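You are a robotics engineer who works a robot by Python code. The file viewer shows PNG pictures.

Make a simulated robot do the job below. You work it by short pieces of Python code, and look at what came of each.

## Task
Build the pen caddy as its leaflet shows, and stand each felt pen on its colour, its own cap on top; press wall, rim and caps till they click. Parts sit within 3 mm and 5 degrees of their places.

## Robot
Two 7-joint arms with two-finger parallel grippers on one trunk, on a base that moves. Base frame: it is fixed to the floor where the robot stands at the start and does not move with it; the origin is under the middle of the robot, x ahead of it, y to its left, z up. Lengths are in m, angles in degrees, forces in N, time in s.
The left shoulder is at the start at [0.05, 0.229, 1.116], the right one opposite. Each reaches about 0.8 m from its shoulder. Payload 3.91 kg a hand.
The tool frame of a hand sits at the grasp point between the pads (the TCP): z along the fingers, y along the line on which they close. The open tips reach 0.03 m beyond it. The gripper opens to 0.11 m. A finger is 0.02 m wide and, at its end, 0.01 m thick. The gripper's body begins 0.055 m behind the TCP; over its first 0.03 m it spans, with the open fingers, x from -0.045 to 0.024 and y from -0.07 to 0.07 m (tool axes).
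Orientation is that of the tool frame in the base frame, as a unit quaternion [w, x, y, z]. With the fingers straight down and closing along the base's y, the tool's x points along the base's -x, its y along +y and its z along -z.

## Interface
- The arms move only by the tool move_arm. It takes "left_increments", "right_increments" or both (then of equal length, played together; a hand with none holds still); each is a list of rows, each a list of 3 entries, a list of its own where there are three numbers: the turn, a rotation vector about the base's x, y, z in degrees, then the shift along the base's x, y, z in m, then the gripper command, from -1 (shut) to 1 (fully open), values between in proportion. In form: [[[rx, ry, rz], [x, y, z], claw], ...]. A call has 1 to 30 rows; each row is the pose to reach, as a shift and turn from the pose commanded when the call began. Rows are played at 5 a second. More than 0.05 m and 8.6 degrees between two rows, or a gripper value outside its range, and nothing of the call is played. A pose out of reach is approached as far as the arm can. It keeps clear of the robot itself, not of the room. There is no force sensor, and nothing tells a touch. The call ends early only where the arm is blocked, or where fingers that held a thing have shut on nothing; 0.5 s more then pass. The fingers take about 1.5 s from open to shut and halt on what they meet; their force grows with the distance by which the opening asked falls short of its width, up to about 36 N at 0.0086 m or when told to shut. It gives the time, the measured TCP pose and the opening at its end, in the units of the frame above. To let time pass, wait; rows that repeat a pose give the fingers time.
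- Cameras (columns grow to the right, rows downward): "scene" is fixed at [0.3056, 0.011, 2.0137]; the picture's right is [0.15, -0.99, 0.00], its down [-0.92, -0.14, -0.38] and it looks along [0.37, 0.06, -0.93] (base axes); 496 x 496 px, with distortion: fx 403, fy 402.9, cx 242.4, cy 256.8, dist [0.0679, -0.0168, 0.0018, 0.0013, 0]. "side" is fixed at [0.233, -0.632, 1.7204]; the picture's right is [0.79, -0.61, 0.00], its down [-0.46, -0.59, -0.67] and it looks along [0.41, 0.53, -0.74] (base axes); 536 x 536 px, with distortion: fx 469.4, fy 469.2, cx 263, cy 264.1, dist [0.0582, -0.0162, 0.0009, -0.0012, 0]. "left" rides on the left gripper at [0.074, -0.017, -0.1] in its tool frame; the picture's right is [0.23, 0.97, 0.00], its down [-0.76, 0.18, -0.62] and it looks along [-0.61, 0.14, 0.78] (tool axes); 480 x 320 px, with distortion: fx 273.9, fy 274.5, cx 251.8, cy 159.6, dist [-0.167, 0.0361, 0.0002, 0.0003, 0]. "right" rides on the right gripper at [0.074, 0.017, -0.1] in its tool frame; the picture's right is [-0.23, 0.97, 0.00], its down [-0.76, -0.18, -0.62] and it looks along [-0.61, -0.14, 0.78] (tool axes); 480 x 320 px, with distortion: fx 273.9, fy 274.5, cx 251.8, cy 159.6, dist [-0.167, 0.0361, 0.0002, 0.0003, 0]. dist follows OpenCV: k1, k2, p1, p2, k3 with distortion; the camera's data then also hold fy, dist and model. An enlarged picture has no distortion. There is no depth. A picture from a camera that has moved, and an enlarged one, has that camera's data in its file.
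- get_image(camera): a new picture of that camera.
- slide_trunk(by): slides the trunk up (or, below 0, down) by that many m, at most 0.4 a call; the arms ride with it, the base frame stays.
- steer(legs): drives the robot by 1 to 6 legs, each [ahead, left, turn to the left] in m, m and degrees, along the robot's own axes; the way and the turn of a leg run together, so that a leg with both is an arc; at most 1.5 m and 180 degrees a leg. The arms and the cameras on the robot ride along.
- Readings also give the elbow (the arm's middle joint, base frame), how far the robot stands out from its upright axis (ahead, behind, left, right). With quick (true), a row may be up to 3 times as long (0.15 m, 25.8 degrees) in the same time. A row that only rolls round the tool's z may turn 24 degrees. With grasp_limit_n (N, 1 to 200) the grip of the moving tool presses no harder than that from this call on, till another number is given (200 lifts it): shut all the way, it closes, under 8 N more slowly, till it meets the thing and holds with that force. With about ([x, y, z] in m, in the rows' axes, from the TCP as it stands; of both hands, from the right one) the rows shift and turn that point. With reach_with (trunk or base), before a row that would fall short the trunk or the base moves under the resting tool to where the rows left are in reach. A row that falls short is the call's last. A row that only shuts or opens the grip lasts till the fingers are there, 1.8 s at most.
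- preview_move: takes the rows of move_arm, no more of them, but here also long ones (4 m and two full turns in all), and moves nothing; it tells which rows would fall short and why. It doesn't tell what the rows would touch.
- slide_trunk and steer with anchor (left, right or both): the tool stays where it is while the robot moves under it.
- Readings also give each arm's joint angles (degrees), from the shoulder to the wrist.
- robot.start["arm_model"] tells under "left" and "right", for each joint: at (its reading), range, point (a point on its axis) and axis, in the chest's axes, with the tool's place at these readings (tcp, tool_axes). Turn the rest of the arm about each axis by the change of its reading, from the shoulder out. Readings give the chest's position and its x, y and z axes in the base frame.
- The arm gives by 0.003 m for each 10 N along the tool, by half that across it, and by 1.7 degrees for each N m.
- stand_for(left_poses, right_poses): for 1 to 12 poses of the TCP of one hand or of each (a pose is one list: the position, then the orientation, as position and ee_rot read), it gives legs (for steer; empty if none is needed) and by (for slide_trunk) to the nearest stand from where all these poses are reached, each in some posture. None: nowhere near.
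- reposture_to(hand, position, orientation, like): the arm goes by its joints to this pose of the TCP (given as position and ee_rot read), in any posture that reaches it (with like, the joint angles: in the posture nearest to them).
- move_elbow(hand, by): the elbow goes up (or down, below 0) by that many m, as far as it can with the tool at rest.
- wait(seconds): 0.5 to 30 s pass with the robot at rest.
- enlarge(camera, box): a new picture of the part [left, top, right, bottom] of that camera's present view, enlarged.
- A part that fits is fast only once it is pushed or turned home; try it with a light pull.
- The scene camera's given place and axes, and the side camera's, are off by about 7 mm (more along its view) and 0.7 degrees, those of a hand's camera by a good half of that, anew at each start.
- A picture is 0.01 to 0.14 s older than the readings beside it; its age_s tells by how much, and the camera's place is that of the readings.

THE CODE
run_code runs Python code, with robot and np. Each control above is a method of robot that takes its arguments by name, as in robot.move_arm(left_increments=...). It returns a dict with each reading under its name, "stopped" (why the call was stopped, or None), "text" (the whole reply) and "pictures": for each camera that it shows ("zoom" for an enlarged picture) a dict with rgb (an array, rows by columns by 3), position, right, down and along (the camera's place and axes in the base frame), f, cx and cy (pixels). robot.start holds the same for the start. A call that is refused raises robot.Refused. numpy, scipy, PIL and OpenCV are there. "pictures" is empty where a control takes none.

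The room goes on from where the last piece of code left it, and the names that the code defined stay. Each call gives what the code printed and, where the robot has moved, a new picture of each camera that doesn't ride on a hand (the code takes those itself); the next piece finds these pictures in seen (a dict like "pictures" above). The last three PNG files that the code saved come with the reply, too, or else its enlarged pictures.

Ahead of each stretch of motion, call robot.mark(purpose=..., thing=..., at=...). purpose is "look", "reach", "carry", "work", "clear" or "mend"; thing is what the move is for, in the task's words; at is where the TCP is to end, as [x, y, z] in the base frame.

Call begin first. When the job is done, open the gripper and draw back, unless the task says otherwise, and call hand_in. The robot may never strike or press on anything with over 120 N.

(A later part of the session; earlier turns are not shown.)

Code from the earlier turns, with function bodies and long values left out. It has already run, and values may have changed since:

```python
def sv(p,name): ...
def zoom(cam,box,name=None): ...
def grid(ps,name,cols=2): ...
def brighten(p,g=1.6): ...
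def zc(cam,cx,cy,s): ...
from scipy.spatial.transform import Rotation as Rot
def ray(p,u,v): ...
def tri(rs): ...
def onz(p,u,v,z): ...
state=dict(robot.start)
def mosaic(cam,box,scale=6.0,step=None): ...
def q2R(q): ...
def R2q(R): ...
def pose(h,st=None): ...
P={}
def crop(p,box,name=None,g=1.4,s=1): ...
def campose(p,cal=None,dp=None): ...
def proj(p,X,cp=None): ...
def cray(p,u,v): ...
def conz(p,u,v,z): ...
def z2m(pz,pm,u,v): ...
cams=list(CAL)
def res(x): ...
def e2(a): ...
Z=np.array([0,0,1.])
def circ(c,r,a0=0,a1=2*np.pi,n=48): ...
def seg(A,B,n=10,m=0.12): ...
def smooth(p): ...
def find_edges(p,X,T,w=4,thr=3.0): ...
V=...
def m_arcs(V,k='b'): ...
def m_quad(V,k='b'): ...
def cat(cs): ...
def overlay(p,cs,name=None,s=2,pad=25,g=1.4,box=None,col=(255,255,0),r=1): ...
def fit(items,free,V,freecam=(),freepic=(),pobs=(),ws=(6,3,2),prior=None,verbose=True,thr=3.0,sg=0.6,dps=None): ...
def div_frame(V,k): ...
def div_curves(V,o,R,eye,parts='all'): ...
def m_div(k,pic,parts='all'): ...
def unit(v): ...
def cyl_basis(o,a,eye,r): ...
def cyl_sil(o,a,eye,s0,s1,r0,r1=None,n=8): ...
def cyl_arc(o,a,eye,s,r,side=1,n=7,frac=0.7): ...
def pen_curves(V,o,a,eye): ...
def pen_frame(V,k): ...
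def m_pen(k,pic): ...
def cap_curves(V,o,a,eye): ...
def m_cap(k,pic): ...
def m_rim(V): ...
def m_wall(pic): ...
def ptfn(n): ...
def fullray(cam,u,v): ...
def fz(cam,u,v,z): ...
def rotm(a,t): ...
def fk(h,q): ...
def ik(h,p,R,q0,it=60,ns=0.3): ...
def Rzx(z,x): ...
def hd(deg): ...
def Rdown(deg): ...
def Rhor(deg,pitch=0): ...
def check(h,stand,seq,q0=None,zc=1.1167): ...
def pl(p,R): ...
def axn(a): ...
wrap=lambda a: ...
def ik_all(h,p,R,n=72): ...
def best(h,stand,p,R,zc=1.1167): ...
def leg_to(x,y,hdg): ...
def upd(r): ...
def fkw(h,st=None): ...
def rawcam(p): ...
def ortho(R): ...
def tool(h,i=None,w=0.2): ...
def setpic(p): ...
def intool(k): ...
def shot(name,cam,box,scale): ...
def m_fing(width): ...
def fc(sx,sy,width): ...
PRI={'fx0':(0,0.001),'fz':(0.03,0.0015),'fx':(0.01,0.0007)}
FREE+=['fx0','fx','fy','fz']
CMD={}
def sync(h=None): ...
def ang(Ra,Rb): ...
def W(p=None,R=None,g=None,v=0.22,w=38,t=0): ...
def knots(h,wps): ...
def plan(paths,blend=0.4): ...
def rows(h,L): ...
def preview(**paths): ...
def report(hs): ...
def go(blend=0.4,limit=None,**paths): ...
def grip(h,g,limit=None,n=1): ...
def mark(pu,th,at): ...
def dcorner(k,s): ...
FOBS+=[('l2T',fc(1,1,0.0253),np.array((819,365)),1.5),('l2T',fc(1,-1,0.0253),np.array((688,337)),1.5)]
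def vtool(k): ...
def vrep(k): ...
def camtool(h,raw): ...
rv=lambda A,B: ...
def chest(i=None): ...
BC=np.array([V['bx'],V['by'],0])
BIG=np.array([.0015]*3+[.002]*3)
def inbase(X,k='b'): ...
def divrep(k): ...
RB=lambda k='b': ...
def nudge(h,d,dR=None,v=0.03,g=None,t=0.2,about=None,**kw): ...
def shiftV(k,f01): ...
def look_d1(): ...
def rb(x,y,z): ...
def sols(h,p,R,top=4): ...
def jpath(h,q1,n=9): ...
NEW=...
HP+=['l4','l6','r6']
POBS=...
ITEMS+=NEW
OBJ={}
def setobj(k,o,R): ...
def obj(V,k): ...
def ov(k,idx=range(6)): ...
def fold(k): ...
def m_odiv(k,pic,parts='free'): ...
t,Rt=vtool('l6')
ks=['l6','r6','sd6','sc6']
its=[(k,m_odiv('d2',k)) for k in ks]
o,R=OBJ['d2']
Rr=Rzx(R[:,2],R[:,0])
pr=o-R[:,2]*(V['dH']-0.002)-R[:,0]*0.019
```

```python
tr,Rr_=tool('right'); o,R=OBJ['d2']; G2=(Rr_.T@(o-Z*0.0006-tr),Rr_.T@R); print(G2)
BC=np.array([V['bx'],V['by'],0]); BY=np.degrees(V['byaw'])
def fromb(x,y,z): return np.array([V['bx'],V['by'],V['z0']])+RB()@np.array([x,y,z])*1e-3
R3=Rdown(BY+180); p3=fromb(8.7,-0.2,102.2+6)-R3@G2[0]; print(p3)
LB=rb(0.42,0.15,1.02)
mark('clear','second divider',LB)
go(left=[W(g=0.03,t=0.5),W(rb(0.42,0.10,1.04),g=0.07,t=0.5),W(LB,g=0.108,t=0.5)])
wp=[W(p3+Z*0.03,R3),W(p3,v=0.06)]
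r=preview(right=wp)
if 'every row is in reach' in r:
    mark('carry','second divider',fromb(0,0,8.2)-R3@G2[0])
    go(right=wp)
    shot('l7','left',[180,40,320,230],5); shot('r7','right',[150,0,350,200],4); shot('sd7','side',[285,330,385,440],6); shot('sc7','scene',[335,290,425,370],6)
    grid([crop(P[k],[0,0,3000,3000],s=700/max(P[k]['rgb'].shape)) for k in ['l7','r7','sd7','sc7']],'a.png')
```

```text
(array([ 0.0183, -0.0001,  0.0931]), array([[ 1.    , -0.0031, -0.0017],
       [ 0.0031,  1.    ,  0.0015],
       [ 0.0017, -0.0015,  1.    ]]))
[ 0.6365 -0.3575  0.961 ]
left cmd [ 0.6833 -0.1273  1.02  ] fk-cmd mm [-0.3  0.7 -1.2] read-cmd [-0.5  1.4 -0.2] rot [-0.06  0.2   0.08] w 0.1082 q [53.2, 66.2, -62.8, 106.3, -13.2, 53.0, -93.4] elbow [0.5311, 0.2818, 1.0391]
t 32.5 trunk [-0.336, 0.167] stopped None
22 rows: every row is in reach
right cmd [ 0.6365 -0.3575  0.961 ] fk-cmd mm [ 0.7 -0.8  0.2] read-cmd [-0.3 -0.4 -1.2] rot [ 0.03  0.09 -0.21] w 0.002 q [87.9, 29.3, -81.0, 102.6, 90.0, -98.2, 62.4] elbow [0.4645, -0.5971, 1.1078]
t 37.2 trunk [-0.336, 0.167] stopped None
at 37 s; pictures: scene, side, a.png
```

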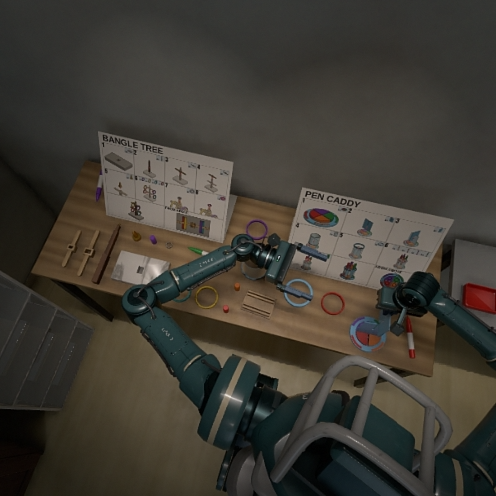

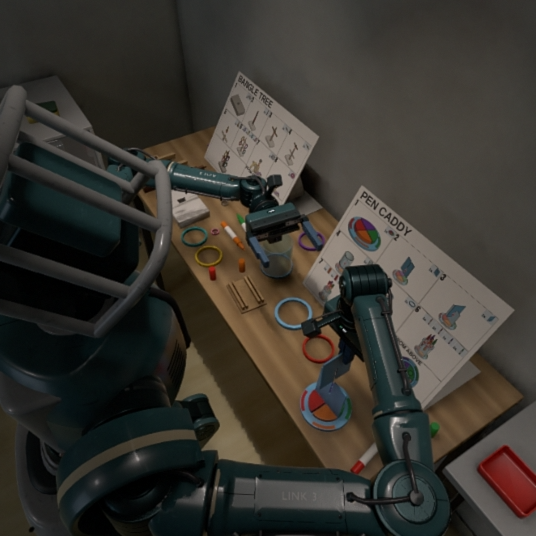

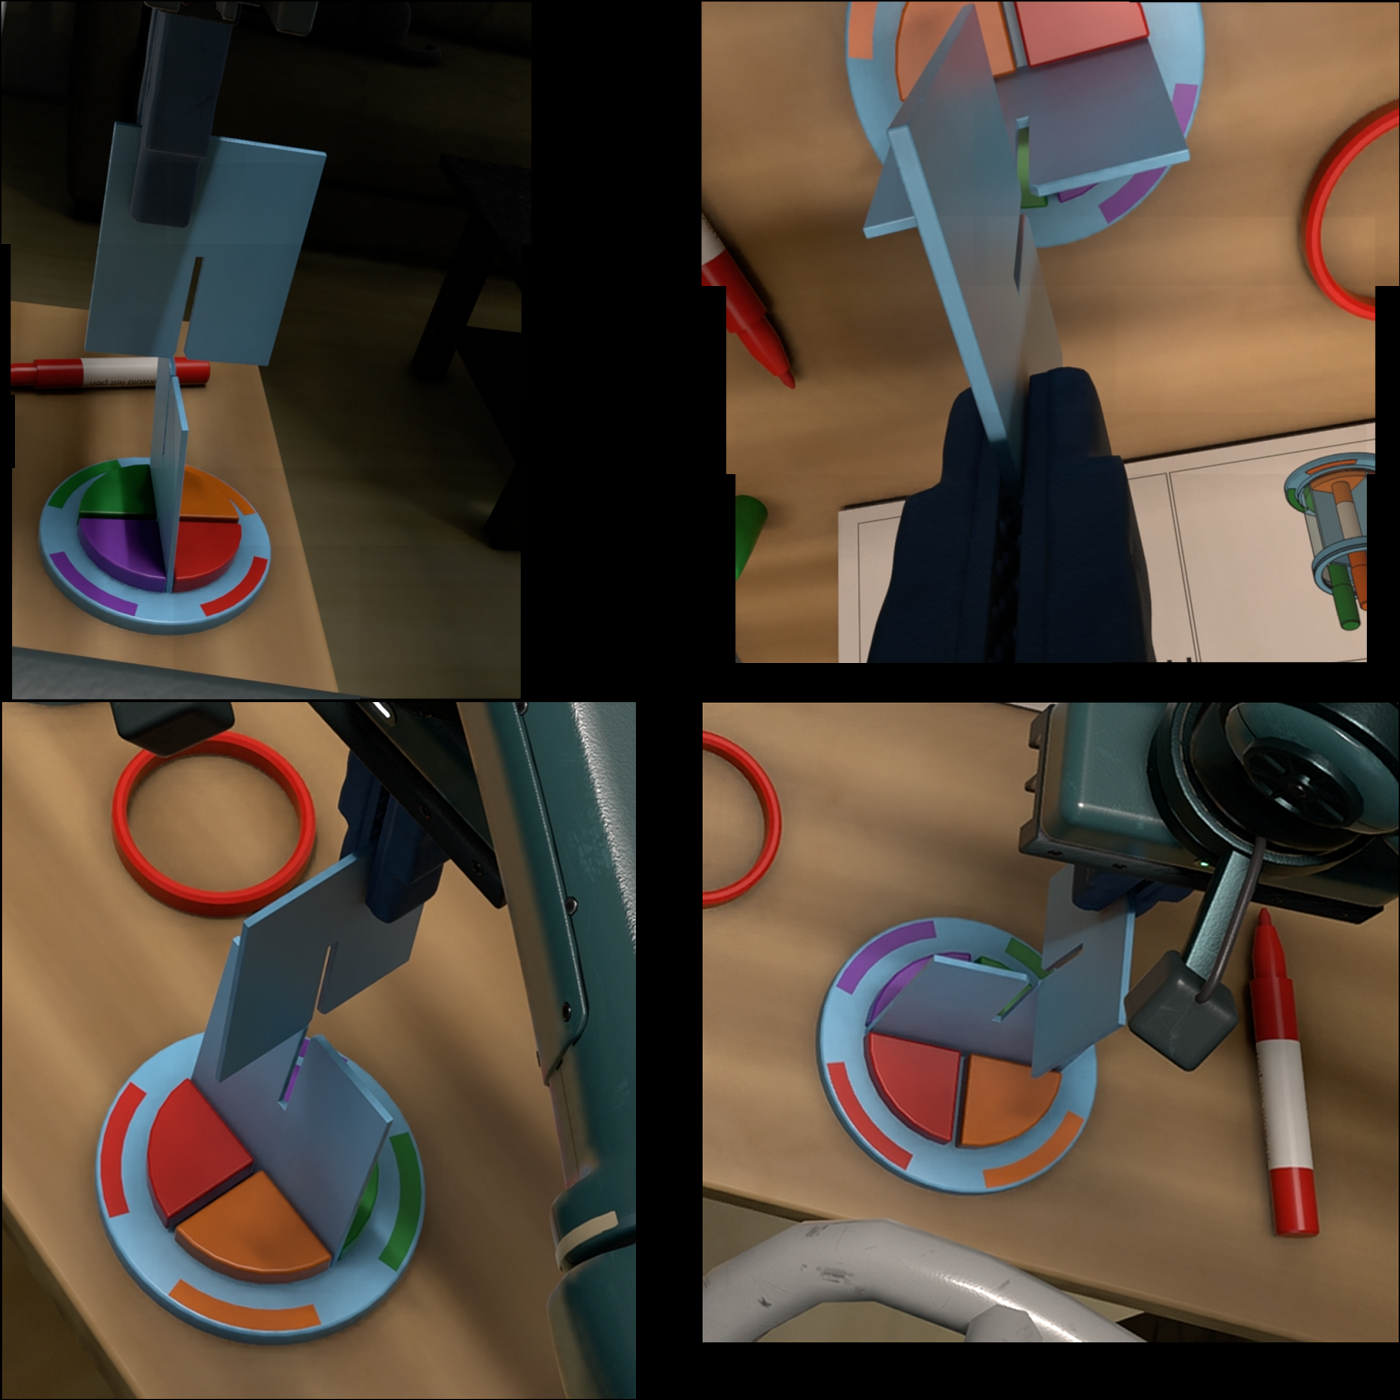

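```python
setobj('d1',fromb(8.7,-0.2,102.2),div_frame(V,'d1')[1])
def orep(k):
    o,R=obj(V,k); Rb=RB().T@R
    print(k,'slot edge mm',np.round(inbase(o)*1e3,2),'plain edge',np.round(inbase(o-V['dH']*R[:,2])*1e3,2),'yaw',np.round(np.degrees(np.arctan2(Rb[1,0],Rb[0,0])),2))
def fit_d12(init=True):
    ks=['l7','r7','sd7','sc7']
    fit([(k,m_arcs) for k in ks],['bx','by','byaw'],V,freepic=['l7','r7'],ws=(6,4,2),dps=np.array([.0006]*3+[.001]*3))
    t,Rt=vtool('r7'); vrep('r7')
    if init: setobj('d2',t+Rt@G2[0],Rt@G2[1])
    its=[(k,m_odiv('d2',k)) for k in ks]+[(k,m_odiv('d1',k,'all')) for k in ks]
    fit(its,ov('d2')+ov('d1'),V,ws=(5,3,2),thr=2,verbose=False)
    fit(its+[(k,m_arcs) for k in ks],ov('d2')+ov('d1'),V,ws=(2,),thr=2,freepic=['l7','r7'],dps=np.array([.0006]*3+[.001]*3)); fold('d1'); fold('d2'); orep('d1'); orep('d2')
    grid([overlay(P[k],m_odiv('d2',k)(V)+m_odiv('d1',k,'all')(V),s=650,g=1.6) for k in ks],'a.png')
fit_d12()
```

```text
bx=0.6094(0.03), by=-0.3555(0.03), byaw=-0.0711(0.58)
l7:106/112 0.18; r7:39/112 0.15; sd7:90/112 0.09; sc7:95/112 0.06
r7 vision [ 0.6366 -0.358   0.9611] fk-vis [ 0.4 -0.2  0. ] [-0.02 -0.02 -0.05] read-vis [-0.4  0.1 -1.3] [0.1  0.15 0.02] chest [0.2386, -0.1636, 1.1168]
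d2_0=-0.0006(0.05), d2_1=0.0000(0.03), d2_2=0.0008(0.07), d2_3=-0.0027(0.43), d2_4=0.0038(0.85), d2_5=0.0041(0.77), d1_0=0.0001(0.03), d1_1=-0.0000(0.04), d1_2=-0.0004(0.09), d1_3=0.0012(0.99), d1_4=0.0029(0.84), d1_5=0.0010(0.70)
l7:64/71 0.37; r7:41/59 0.10; sd7:49/59 0.35; sc7:51/59 0.14; l7:44/59 0.18; r7:58/71 0.16; sd7:45/59 0.12; sc7:42/59 0.11; l7:106/112 0.20; r7:39/112 0.24; sd7:92/112 0.09; sc7:96/112 0.06
d1 slot edge mm [  8.93  -0.19 101.79] plain edge [-0.37 -0.23  8.25] yaw 90.08
d2 slot edge mm [  8.28  -0.61 109.12] plain edge [  8.58  -0.51 203.12] yaw 179.98
at 37 s; pictures: a.png
```

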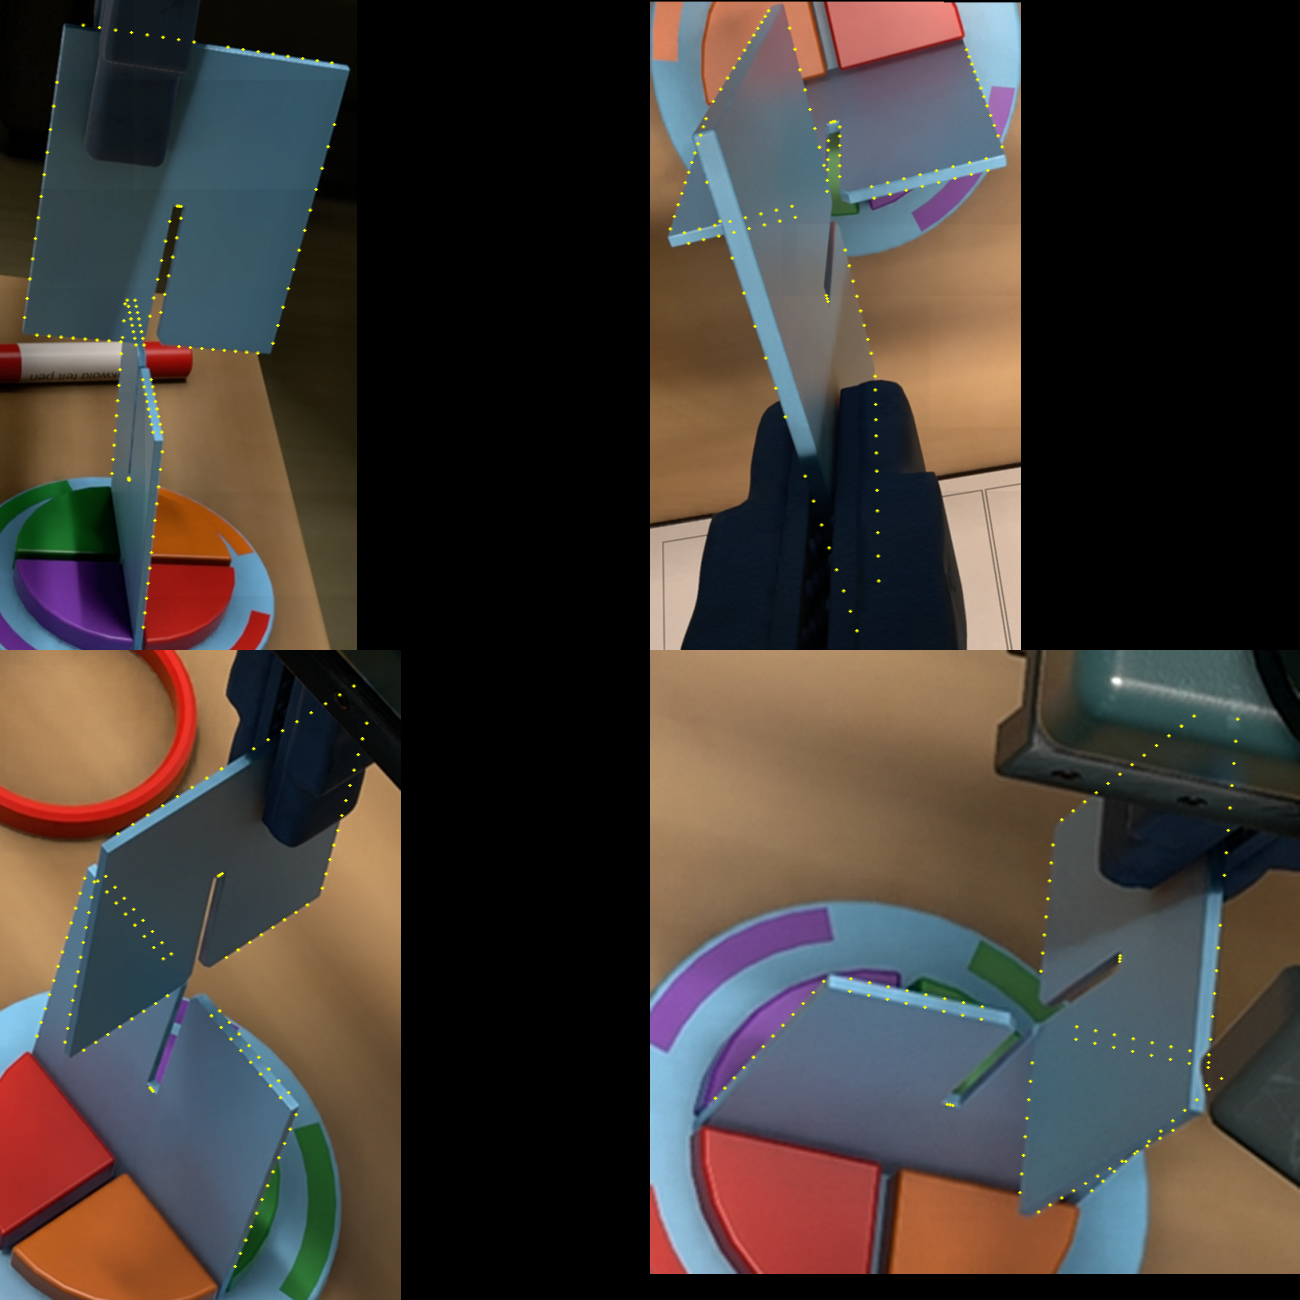

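```python
def path_b(h,cur,pts,blend=0.2,**kw):
    """cur and pts in caddy mm; pts = (x,y,z,speed)"""
    p0=CMD[h][0].copy()
    return go(blend=blend,**{h:[W(p0+RB()@(np.array(q[:3])-cur)*1e-3,v=q[3],t=0.2) for q in pts]},**kw)
cur=inbase(OBJ['d2'][0])*1e3
path_b('right',cur,[(8.5,-0.2,104,0.02),(8.2,-0.2,96,0.02),(4.4,-0.15,57.5,0.04)])
def look_d12():
    shot('l7','left',[190,85,310,230],4); shot('r7','right',[170,0,330,160],3); shot('sd7','side',[285,350,374,439],6); shot('sc7','scene',[335,290,417,372],6)
    fit_d12()
t,Rt=vtool('r7'); G2=(Rt.T@(OBJ['d2'][0]-t),Rt.T@OBJ['d2'][1])
look_d12()
```

```text
right cmd [ 0.6326 -0.3567  0.9093] fk-cmd mm [ 0.6 -0.1 -1.7] read-cmd [ 0.3 -0.3 -0.2] rot [ 0.01  0.11 -0.12] w 0.002 q [82.9, 29.9, -84.7, 103.8, 84.5, -93.2, 62.6] elbow [0.4613, -0.602, 1.0862]
t 39.7 trunk [-0.336, 0.167] stopped None
bx=0.6094(0.03), by=-0.3554(0.03), byaw=-0.0707(0.61)
l7:100/112 0.18; r7:33/112 0.13; sd7:87/112 0.09; sc7:92/112 0.09
r7 vision [ 0.6333 -0.3568  0.909 ] fk-vis [-0.1 -0.  -1.3] [-0.03 -0.02  0.04] read-vis [-0.4 -0.2  0.1] [ 0.11  0.13 -0.  ] chest [0.2389, -0.1638, 1.1174]
d2_0=-0.0002(0.06), d2_1=-0.0000(0.03), d2_2=-0.0002(0.08), d2_3=0.0008(0.57), d2_4=0.0021(1.08), d2_5=-0.0003(0.90), d1_0=-0.0000(0.04), d1_1=0.0002(0.05), d1_2=0.0000(0.10), d1_3=0.0014(1.04), d1_4=-0.0010(1.04), d1_5=-0.0005(0.78)
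l7:63/71 0.40; r7:37/59 0.22; sd7:46/59 0.28; sc7:46/59 0.19; l7:37/59 0.24; r7:61/71 0.18; sd7:51/59 0.12; sc7:53/59 0.14; l7:102/112 0.18; r7:35/112 0.17; sd7:90/112 0.09; sc7:93/112 0.09
d1 slot edge mm [  8.89  -0.01 101.79] plain edge [-0.34  0.1   8.25] yaw 90.03
d2 slot edge mm [ 4.6   0.15 56.78] plain edge [  4.99   0.17 150.78] yaw 179.95
at 40 s; pictures: scene, side, a.png
```

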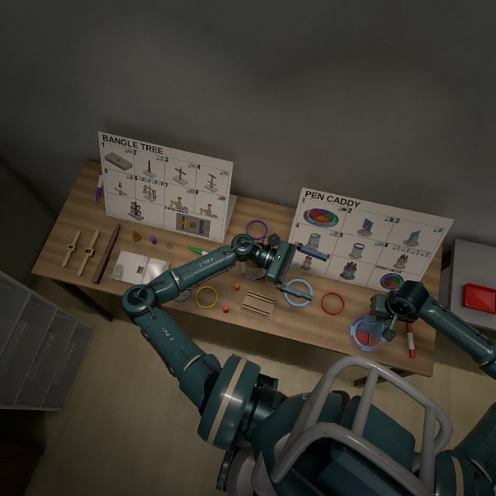

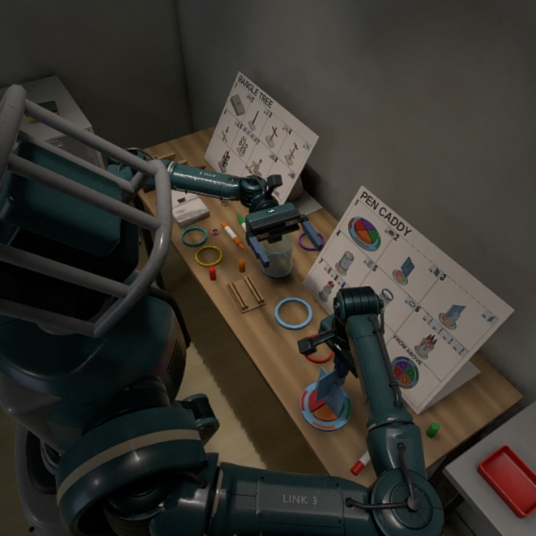

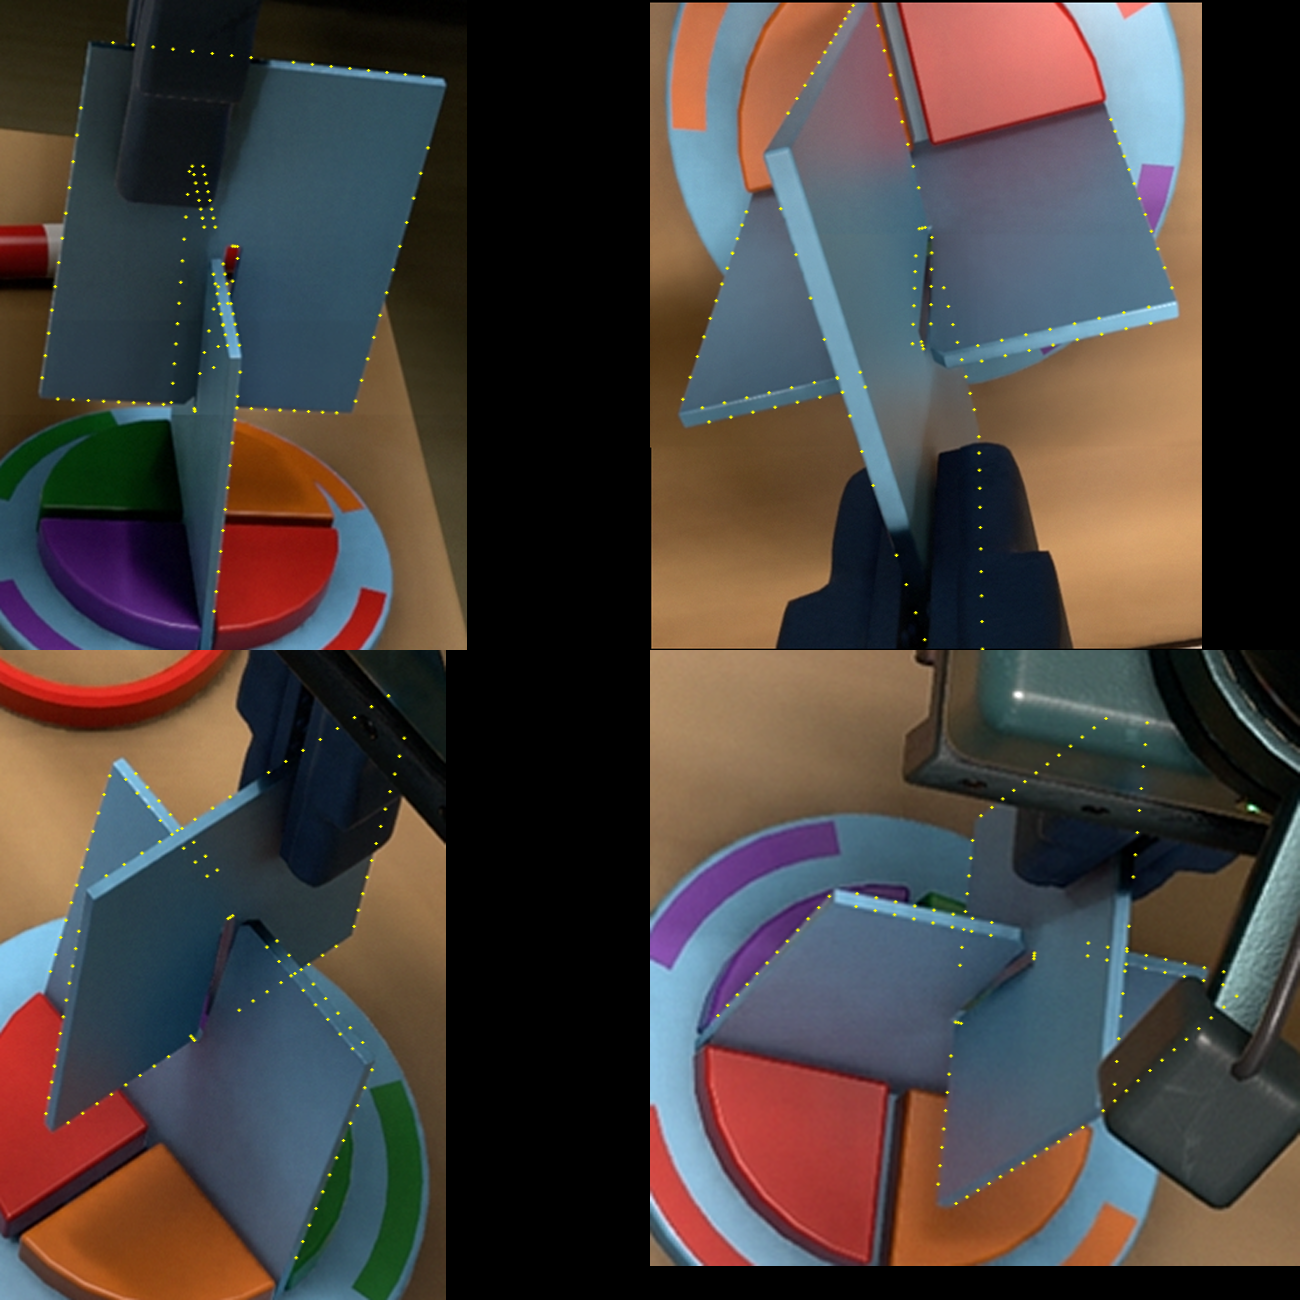

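```python
cur=inbase(OBJ['d2'][0])*1e3
t,Rt=vtool('r7'); G2=(Rt.T@(OBJ['d2'][0]-t),Rt.T@OBJ['d2'][1])
path_b('right',cur,[(4.0,0.05,54.5,0.012),(3.2,0,49.5,0.012),(0,0,44,0.012),(-0.1,0,20.5,0.03)])
setobj('d1',fromb(0.5,0,102.2),RB()@rotm(Z,np.pi/2))
look_d12()
```

```text
right cmd [ 0.6279 -0.3566  0.8731] fk-cmd mm [ 1.8  1.1 -0.1] read-cmd [2.1 0.5 0.4] rot [ 0.06  0.1  -0.08] w 0.002 q [79.3, 30.0, -86.7, 103.9, 80.6, -90.2, 62.7] elbow [0.4569, -0.6018, 1.0667]
t 42.4 trunk [-0.336, 0.167] stopped None
bx=0.6095(0.03), by=-0.3554(0.03), byaw=-0.0705(0.61)
l7:78/112 0.16; r7:41/112 0.11; sd7:92/112 0.11; sc7:94/112 0.10
r7 vision [ 0.6296 -0.356   0.8735] fk-vis [ 0.1  0.6 -0.5] [-0.01 -0.03  0.07] read-vis [ 0.4 -0.1  0. ] [ 0.07  0.12 -0.02] chest [0.2389, -0.1638, 1.1173]
d2_0=-0.0000(0.06), d2_1=0.0000(0.04), d2_2=-0.0002(0.08), d2_3=0.0003(0.58), d2_4=0.0010(1.11), d2_5=0.0004(1.10), d1_0=-0.0003(0.05), d1_1=-0.0005(0.07), d1_2=-0.0002(0.12), d1_3=0.0099(1.20), d1_4=-0.0167(1.29), d1_5=0.0115(0.96)
l7:57/71 0.38; r7:32/59 0.10; sd7:42/59 0.14; sc7:44/59 0.30; l7:28/59 0.52; r7:34/71 0.38; sd7:40/59 0.45; sc7:42/59 0.40; l7:78/112 0.12; r7:44/112 0.16; sd7:94/112 0.11; sc7:97/112 0.10
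d1 slot edge mm [  0.18  -0.52 101.98] plain edge [1.67 0.53 7.99] yaw 90.65
d2 slot edge mm [ 0.74  0.75 21.08] plain edge [  1.22   0.72 115.08] yaw 179.95
at 42 s; pictures: scene, side, a.png
```

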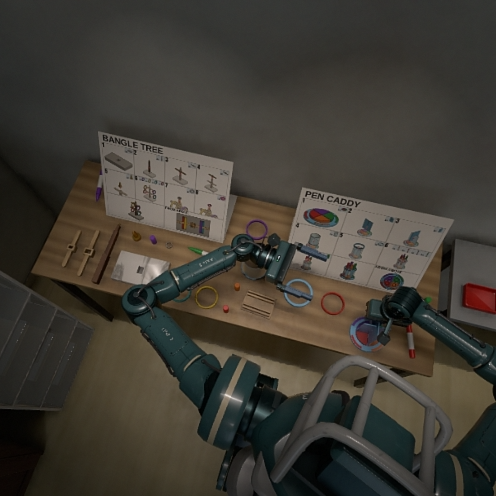

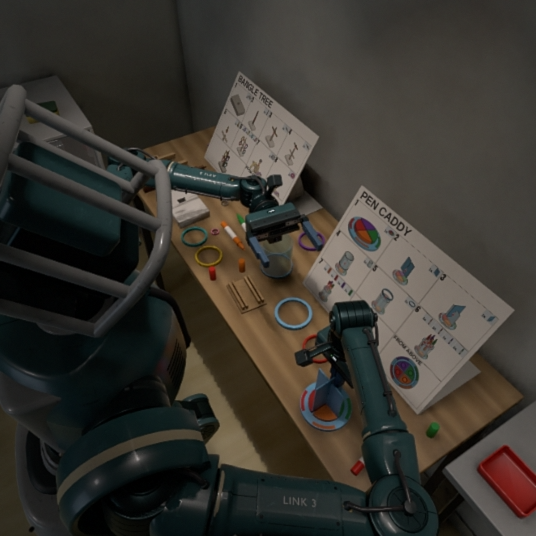

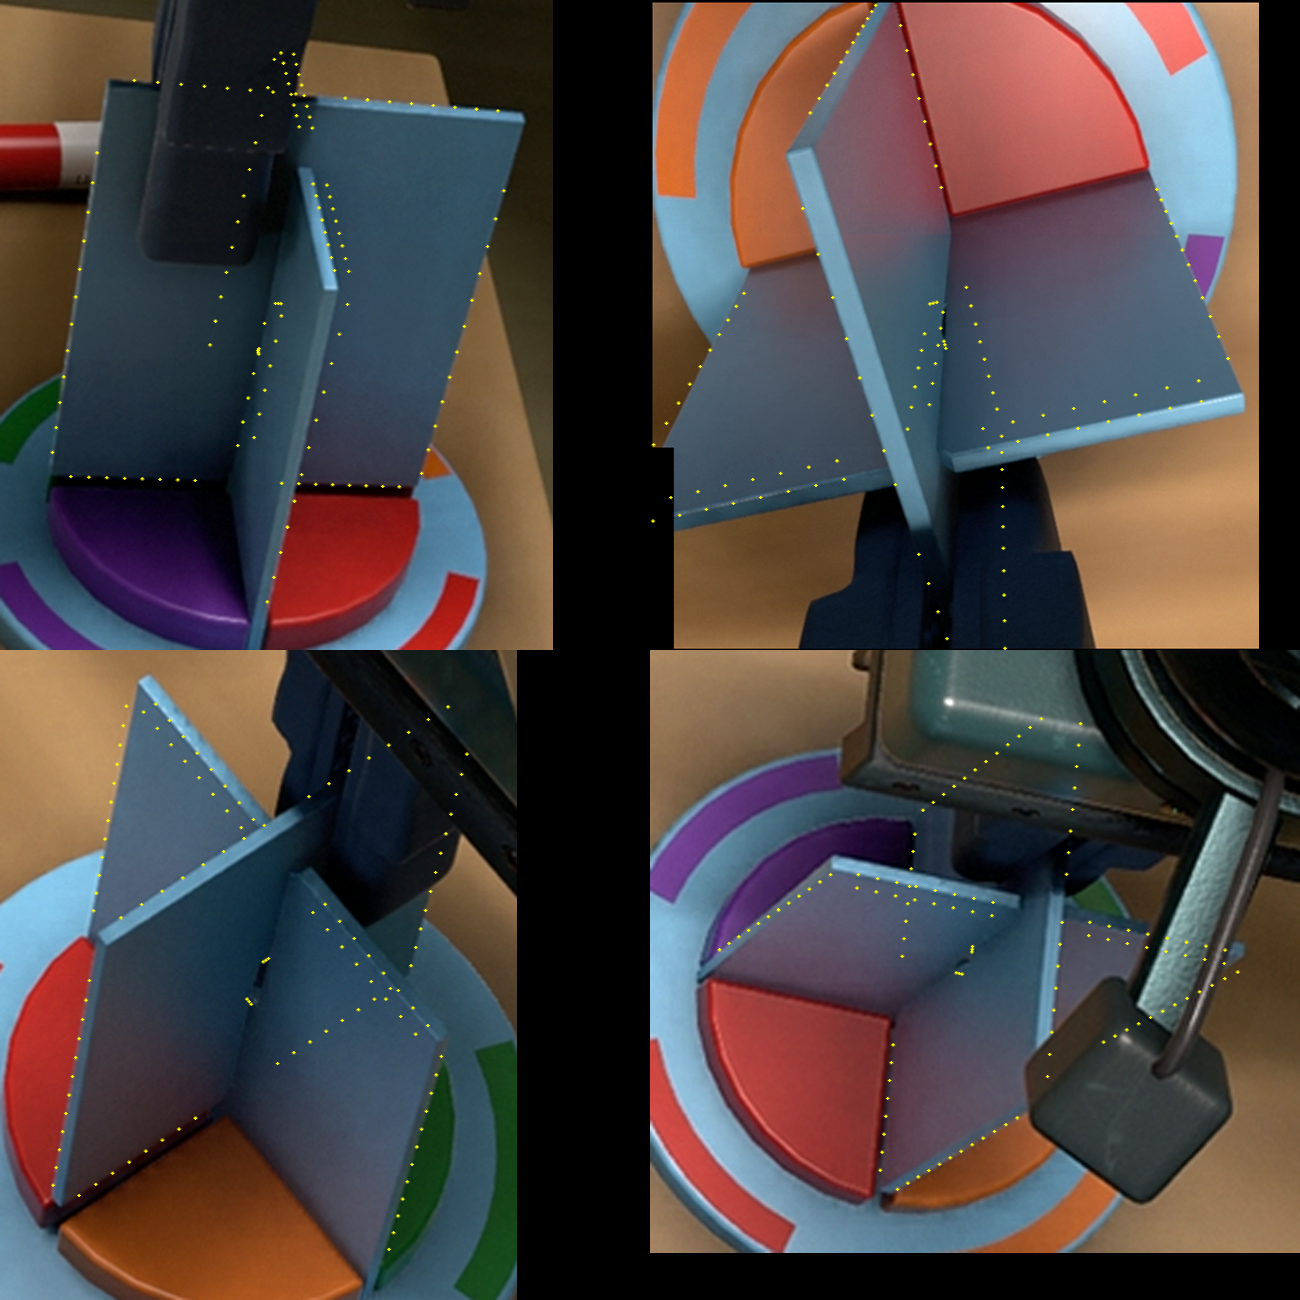

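```python
cur=inbase(OBJ['d2'][0])*1e3
path_b('right',cur,[(-0.2,-0.05,19.3,0.006),(-0.2,-0.05,8.3,0.014)])
setobj('d1',fromb(1.5,0,102.2),RB()@rotm(np.array([0,1.,0]),0.016)@rotm(Z,np.pi/2))
look_d12()
```

```text
right cmd [ 0.6269 -0.3573  0.8603] fk-cmd mm [ 0.9 -0.1 -0.4] read-cmd [ 1.3 -1.8  1.7] rot [ 0.16  0.13 -0.14] w 0.002 q [77.9, 30.4, -87.4, 103.9, 79.2, -89.0, 62.5] elbow [0.4513, -0.6051, 1.0607]
t 43.9 trunk [-0.336, 0.167] stopped None
bx=0.6094(0.03), by=-0.3557(0.03), byaw=-0.0723(0.63)
l7:82/112 0.14; r7:36/112 0.13; sd7:90/112 0.10; sc7:90/112 0.08
r7 vision [ 0.6281 -0.3575  0.8609] fk-vis [-0.2  0.2 -1.1] [-0.01 -0.02 -0.02] read-vis [ 0.1 -1.6  1.1] [ 0.1   0.09 -0.04] chest [0.2389, -0.1638, 1.1173]
d2_0=0.0000(0.06), d2_1=0.0001(0.04), d2_2=-0.0001(0.09), d2_3=-0.0004(0.63), d2_4=0.0015(1.21), d2_5=0.0011(0.99), d1_0=-0.0010(0.05), d1_1=-0.0005(0.06), d1_2=0.0032(0.11), d1_3=-0.0049(1.10), d1_4=0.0013(1.22), d1_5=-0.0038(0.91)
l7:50/71 0.58; r7:35/59 0.10; sd7:42/59 0.17; sc7:44/59 0.49; l7:39/59 0.42; r7:43/71 0.33; sd7:41/59 0.40; sc7:45/59 1.02; l7:84/112 0.16; r7:37/112 0.20; sd7:91/112 0.10; sc7:93/112 0.08
d1 slot edge mm [  0.61  -0.26 105.37] plain edge [-0.99 -0.73 11.38] yaw 89.88
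d2 slot edge mm [-0.7  -0.28  8.61] plain edge [ -0.12  -0.38 102.61] yaw -179.88
at 44 s; pictures: scene, side, a.png
```

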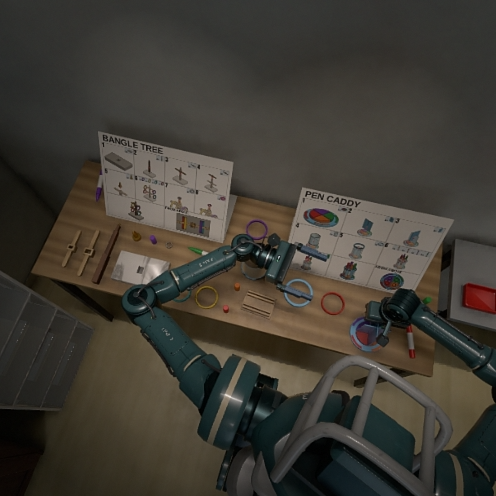

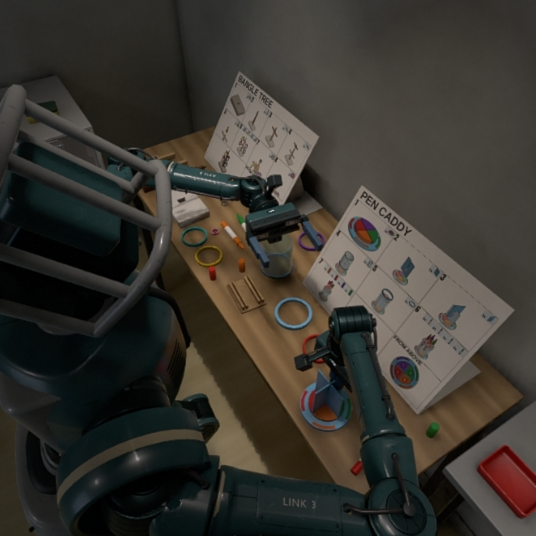

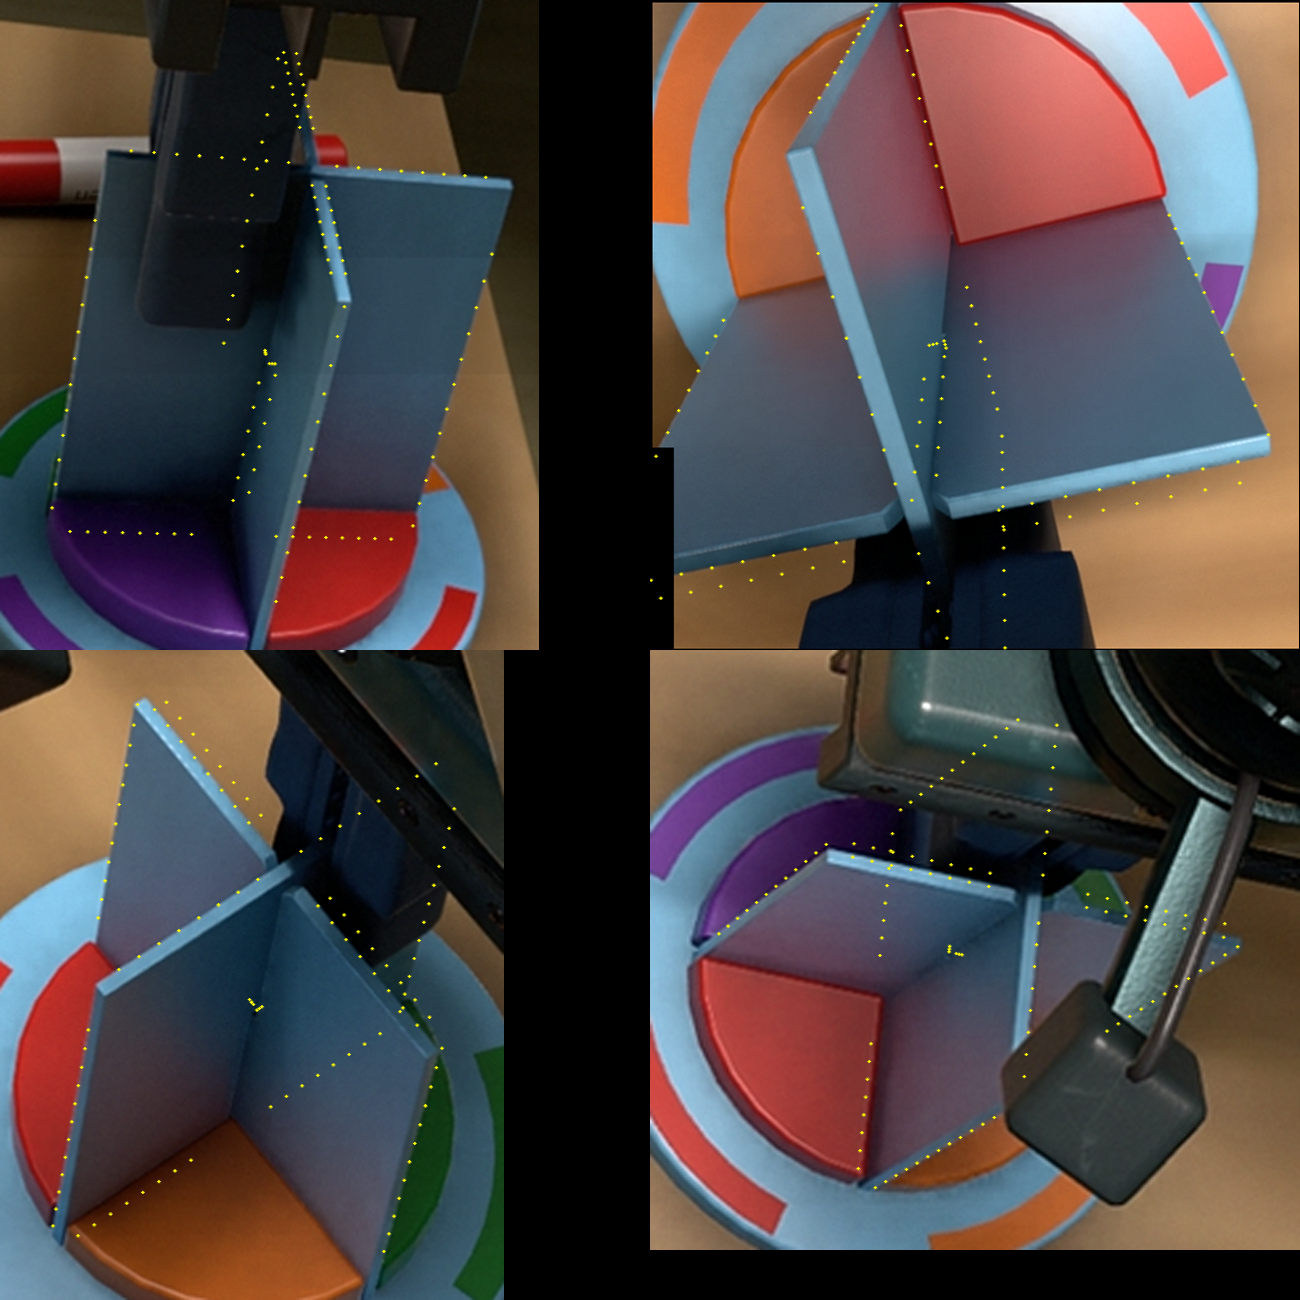

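```python
p0=CMD['right'][0]; RREST=np.array([0.48,-0.52,0.98])
wpr=[W(p0+Z*0.05,v=0.12),W(p0+[-0.02,-0.025,0.09],g=0.04),W(RREST,Rdown(-135),0.11)]
RW=Rdown(-105); pw=np.array([V['wx'],V['wy'],0.850])
wpl=[W(pw+Z*0.085,RW),W(pw+Z*0.052,v=0.12)]
r=preview(right=wpr,left=wpl)
if 'every row is in reach' in r:
    mark('clear','second divider',RREST)
    grip('right',0.02)
    mark('reach','wall',pw)
    go(right=wpr,left=wpl)
    shot('l8','left',[90,0,420,220],2.5); shot('r8','right',[170,60,330,240],4); shot('sd8','side',[285,350,374,439],6); shot('sc8','scene',[335,290,417,372],6)
    setobj('d1',fromb(0.3,0,102.2),RB()@rotm(Z,np.pi/2))
    grid([overlay(P['l8'],m_wall('l8')(V),s=650,pad=80)]+[overlay(P[k],m_odiv('d2',k)(V)+m_odiv('d1',k,'all')(V)+m_arcs(V),s=650,g=1.6) for k in ['r8','sd8','sc8']],'a.png')
```

```text
16 rows: every row is in reach
right cmd [ 0.6269 -0.3573  0.8603] fk-cmd mm [ 0.7 -0.8 -1.6] read-cmd [-0.  -1.3  0. ] rot [ 0.13  0.16 -0.12] w 0.0198 q [77.8, 30.5, -87.5, 103.9, 79.1, -88.9, 62.4] elbow [0.4535, -0.6016, 1.0585]
t 44.7 trunk [-0.336, 0.167] stopped None
right cmd [ 0.48 -0.52  0.98] fk-cmd mm [ 1.1 -0.6 -0.9] read-cmd [ 0.9 -0.6 -0.1] rot [ 0.18  0.24 -0.2 ] w 0.108 q [85.9, 74.1, -73.6, 131.5, 97.8, -100.1, -1.8] elbow [0.251, -0.7095, 1.1153]
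left cmd [0.7772 0.0209 0.902 ] fk-cmd mm [ 0.4  1.4 -0.7] read-cmd [ 1.3  1.5 -0.5] rot [-0.26  0.22  0.07] w 0.1082 q [85.3, 59.7, -88.2, 97.2, -92.3, 88.0, -52.5] elbow [0.5802, 0.2488, 1.1063]
t 48.4 trunk [-0.336, 0.167] stopped None
at 48 s; pictures: scene, side, a.png
```

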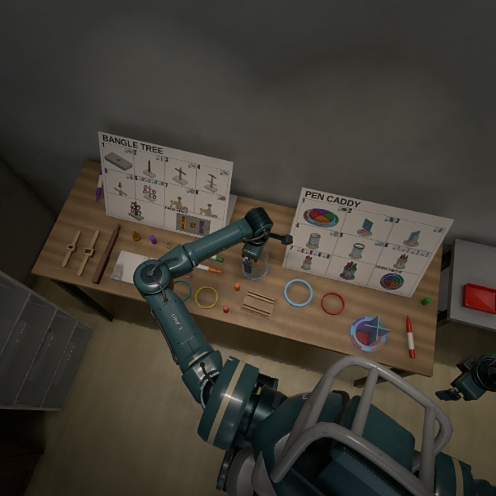

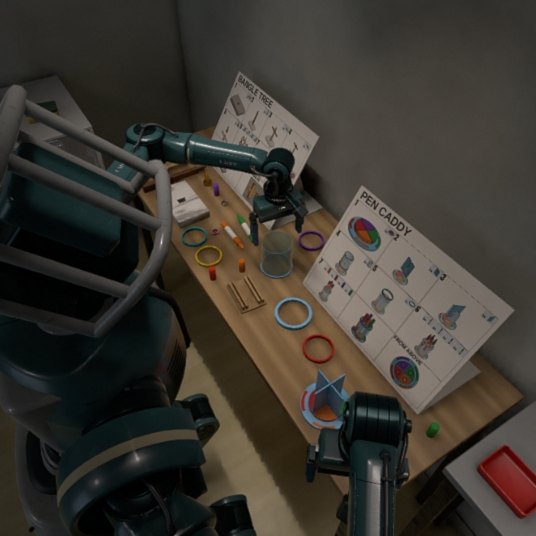

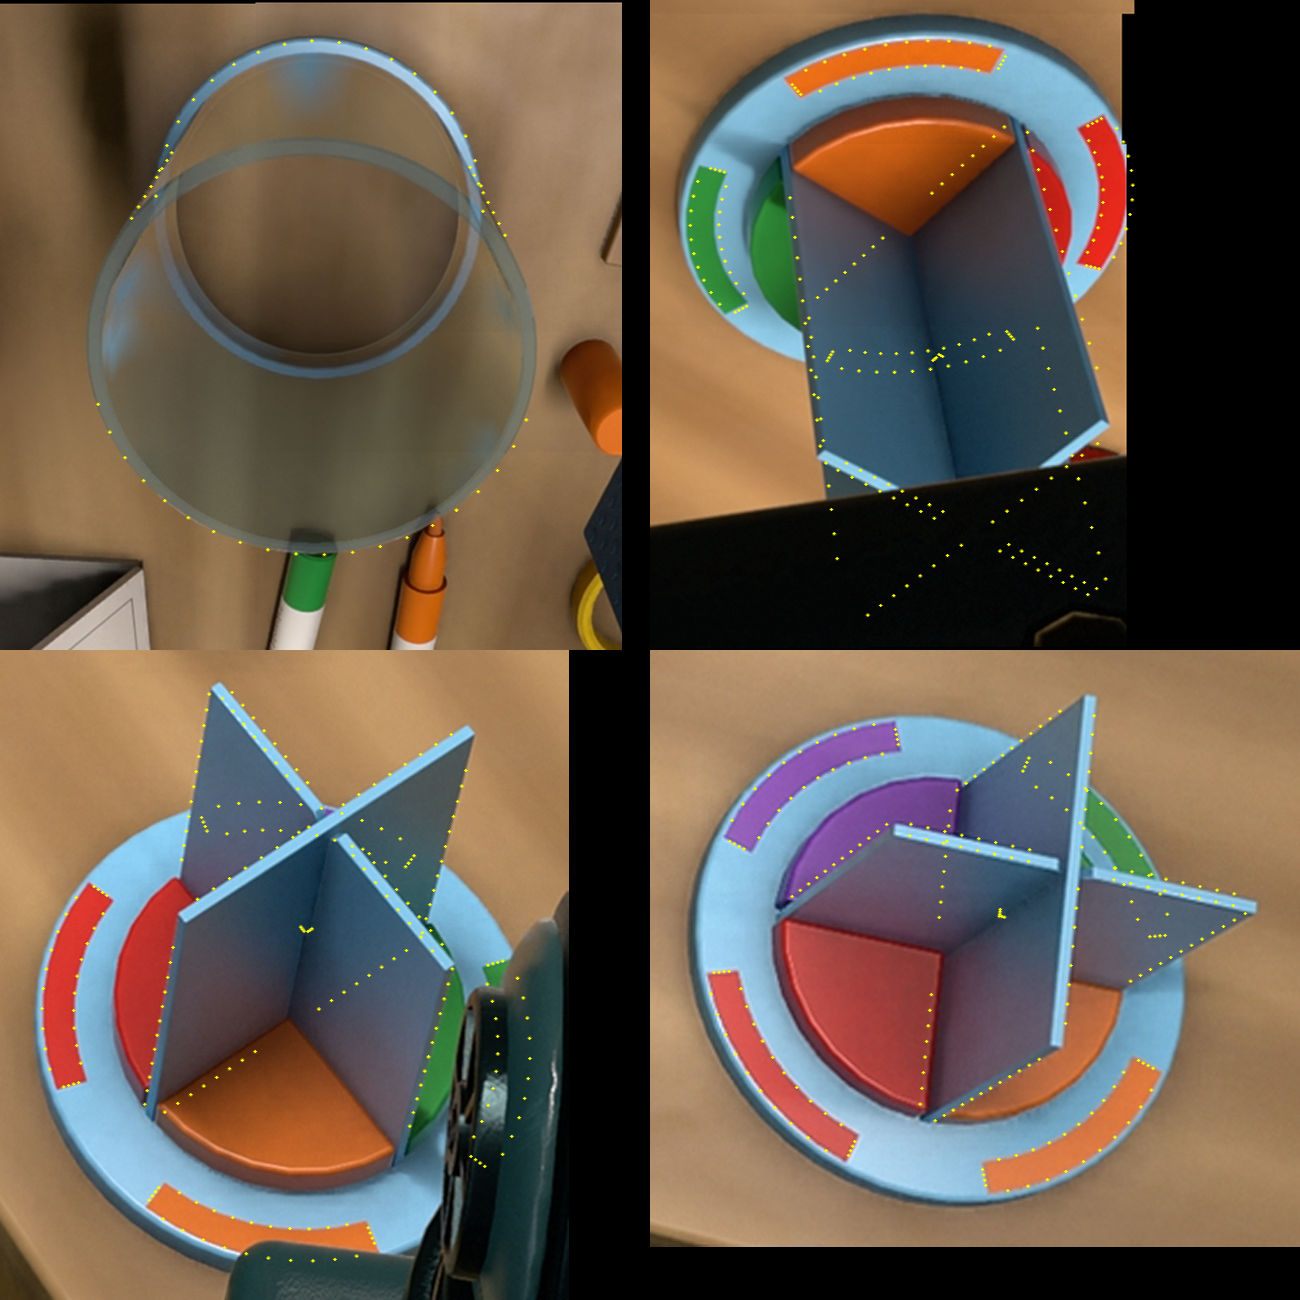

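```python
V['wri']=0.039
def m_wtop(V):
    c=np.array([V['wx'],V['wy'],V['z0']+V['wH']]); return [circ(c,V['wr']),circ(c,V['wri'])]
fit([('l8',m_wtop),('l8',m_wall('l8'),0.5)],['wri'],V,freepic=['l8'],ws=(3,2),thr=1.5,dps=BIG); vrep('l8')
go(left=[W(pw+[0,-0.0007,0],v=0.1)])
grip('left',0,limit=22)
tl,Rl=tool('left'); GW=Rl.T@(np.array([V['wx'],V['wy'],V['z0']])-tl); print(GW)
p0=CMD['left'][0]; ph=fromb(0,0,108)+Z*GW[2]
wp=[W(p0+Z*0.04,v=0.1),W(p0+[-0.04,-0.04,0.10]),W(ph+[0.02,0.07,0.022]),W(ph+Z*0.02,v=0.15),W(ph,v=0.06)]
r=preview(left=wp)
if 'every row is in reach' in r and 0.078<state['left_gripper_width']<0.086:
    mark('carry','wall',fromb(0,0,8.2)+Z*GW[2])
    go(left=wp)
def look9():
    shot('l9','left',[130,0,380,220],3); shot('r9','right',[170,100,350,250],4); shot('sd9','side',[285,345,374,434],6); shot('sc9','scene',[335,285,417,367],6)
look9()
grid([crop(P[k],[0,0,3000,3000],s=700/max(P[k]['rgb'].shape)) for k in ['l9','r9','sd9','sc9']],'a.png')
```

```text
wri=0.0390(0.03)
l8:96/96 0.20; l8:55/56 0.39
l8 vision [0.7777 0.0224 0.9017] fk-vis [ 0.  -0.2 -0.4] [ 0.01 -0.12 -0.01] read-vis [ 0.8 -0.  -0.2] [-0.03 -0.14  0.07] chest [0.239, -0.1638, 1.1169]
left cmd [0.7772 0.0202 0.85  ] fk-cmd mm [ 1.2  1.3 -1. ] read-cmd [ 1.   0.4 -0.7] rot [-0.21  0.29  0.15] w 0.1082 q [79.8, 58.5, -90.1, 95.3, -95.8, 81.8, -52.7] elbow [0.5801, 0.244, 1.086]
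t 49.7 trunk [-0.336, 0.167] stopped None
left cmd [0.7772 0.0202 0.85  ] fk-cmd mm [ 1.2  1.3 -1. ] read-cmd [ 1.   0.4 -0.7] rot [-0.21  0.29  0.15] w 0.0826 q [79.8, 58.5, -90.1, 95.3, -95.8, 81.8, -52.7] elbow [0.5801, 0.244, 1.086]
t 51.3 trunk [-0.336, 0.167] stopped None
[0.0003 0.0006 0.0894]
17 rows: every row is in reach
left cmd [ 0.6094 -0.3557  0.9571] fk-cmd mm [ 2.   1.3 -0.8] read-cmd [ 1.9  1.  -0. ] rot [-0.09  0.18  0.13] w 0.0826 q [92.8, -0.1, -87.7, 84.0, -87.3, 92.5, -5.7] elbow [0.6396, -0.0558, 1.1334]
t 55.0 trunk [-0.336, 0.167] stopped None
at 55 s; pictures: scene, side, a.png
```

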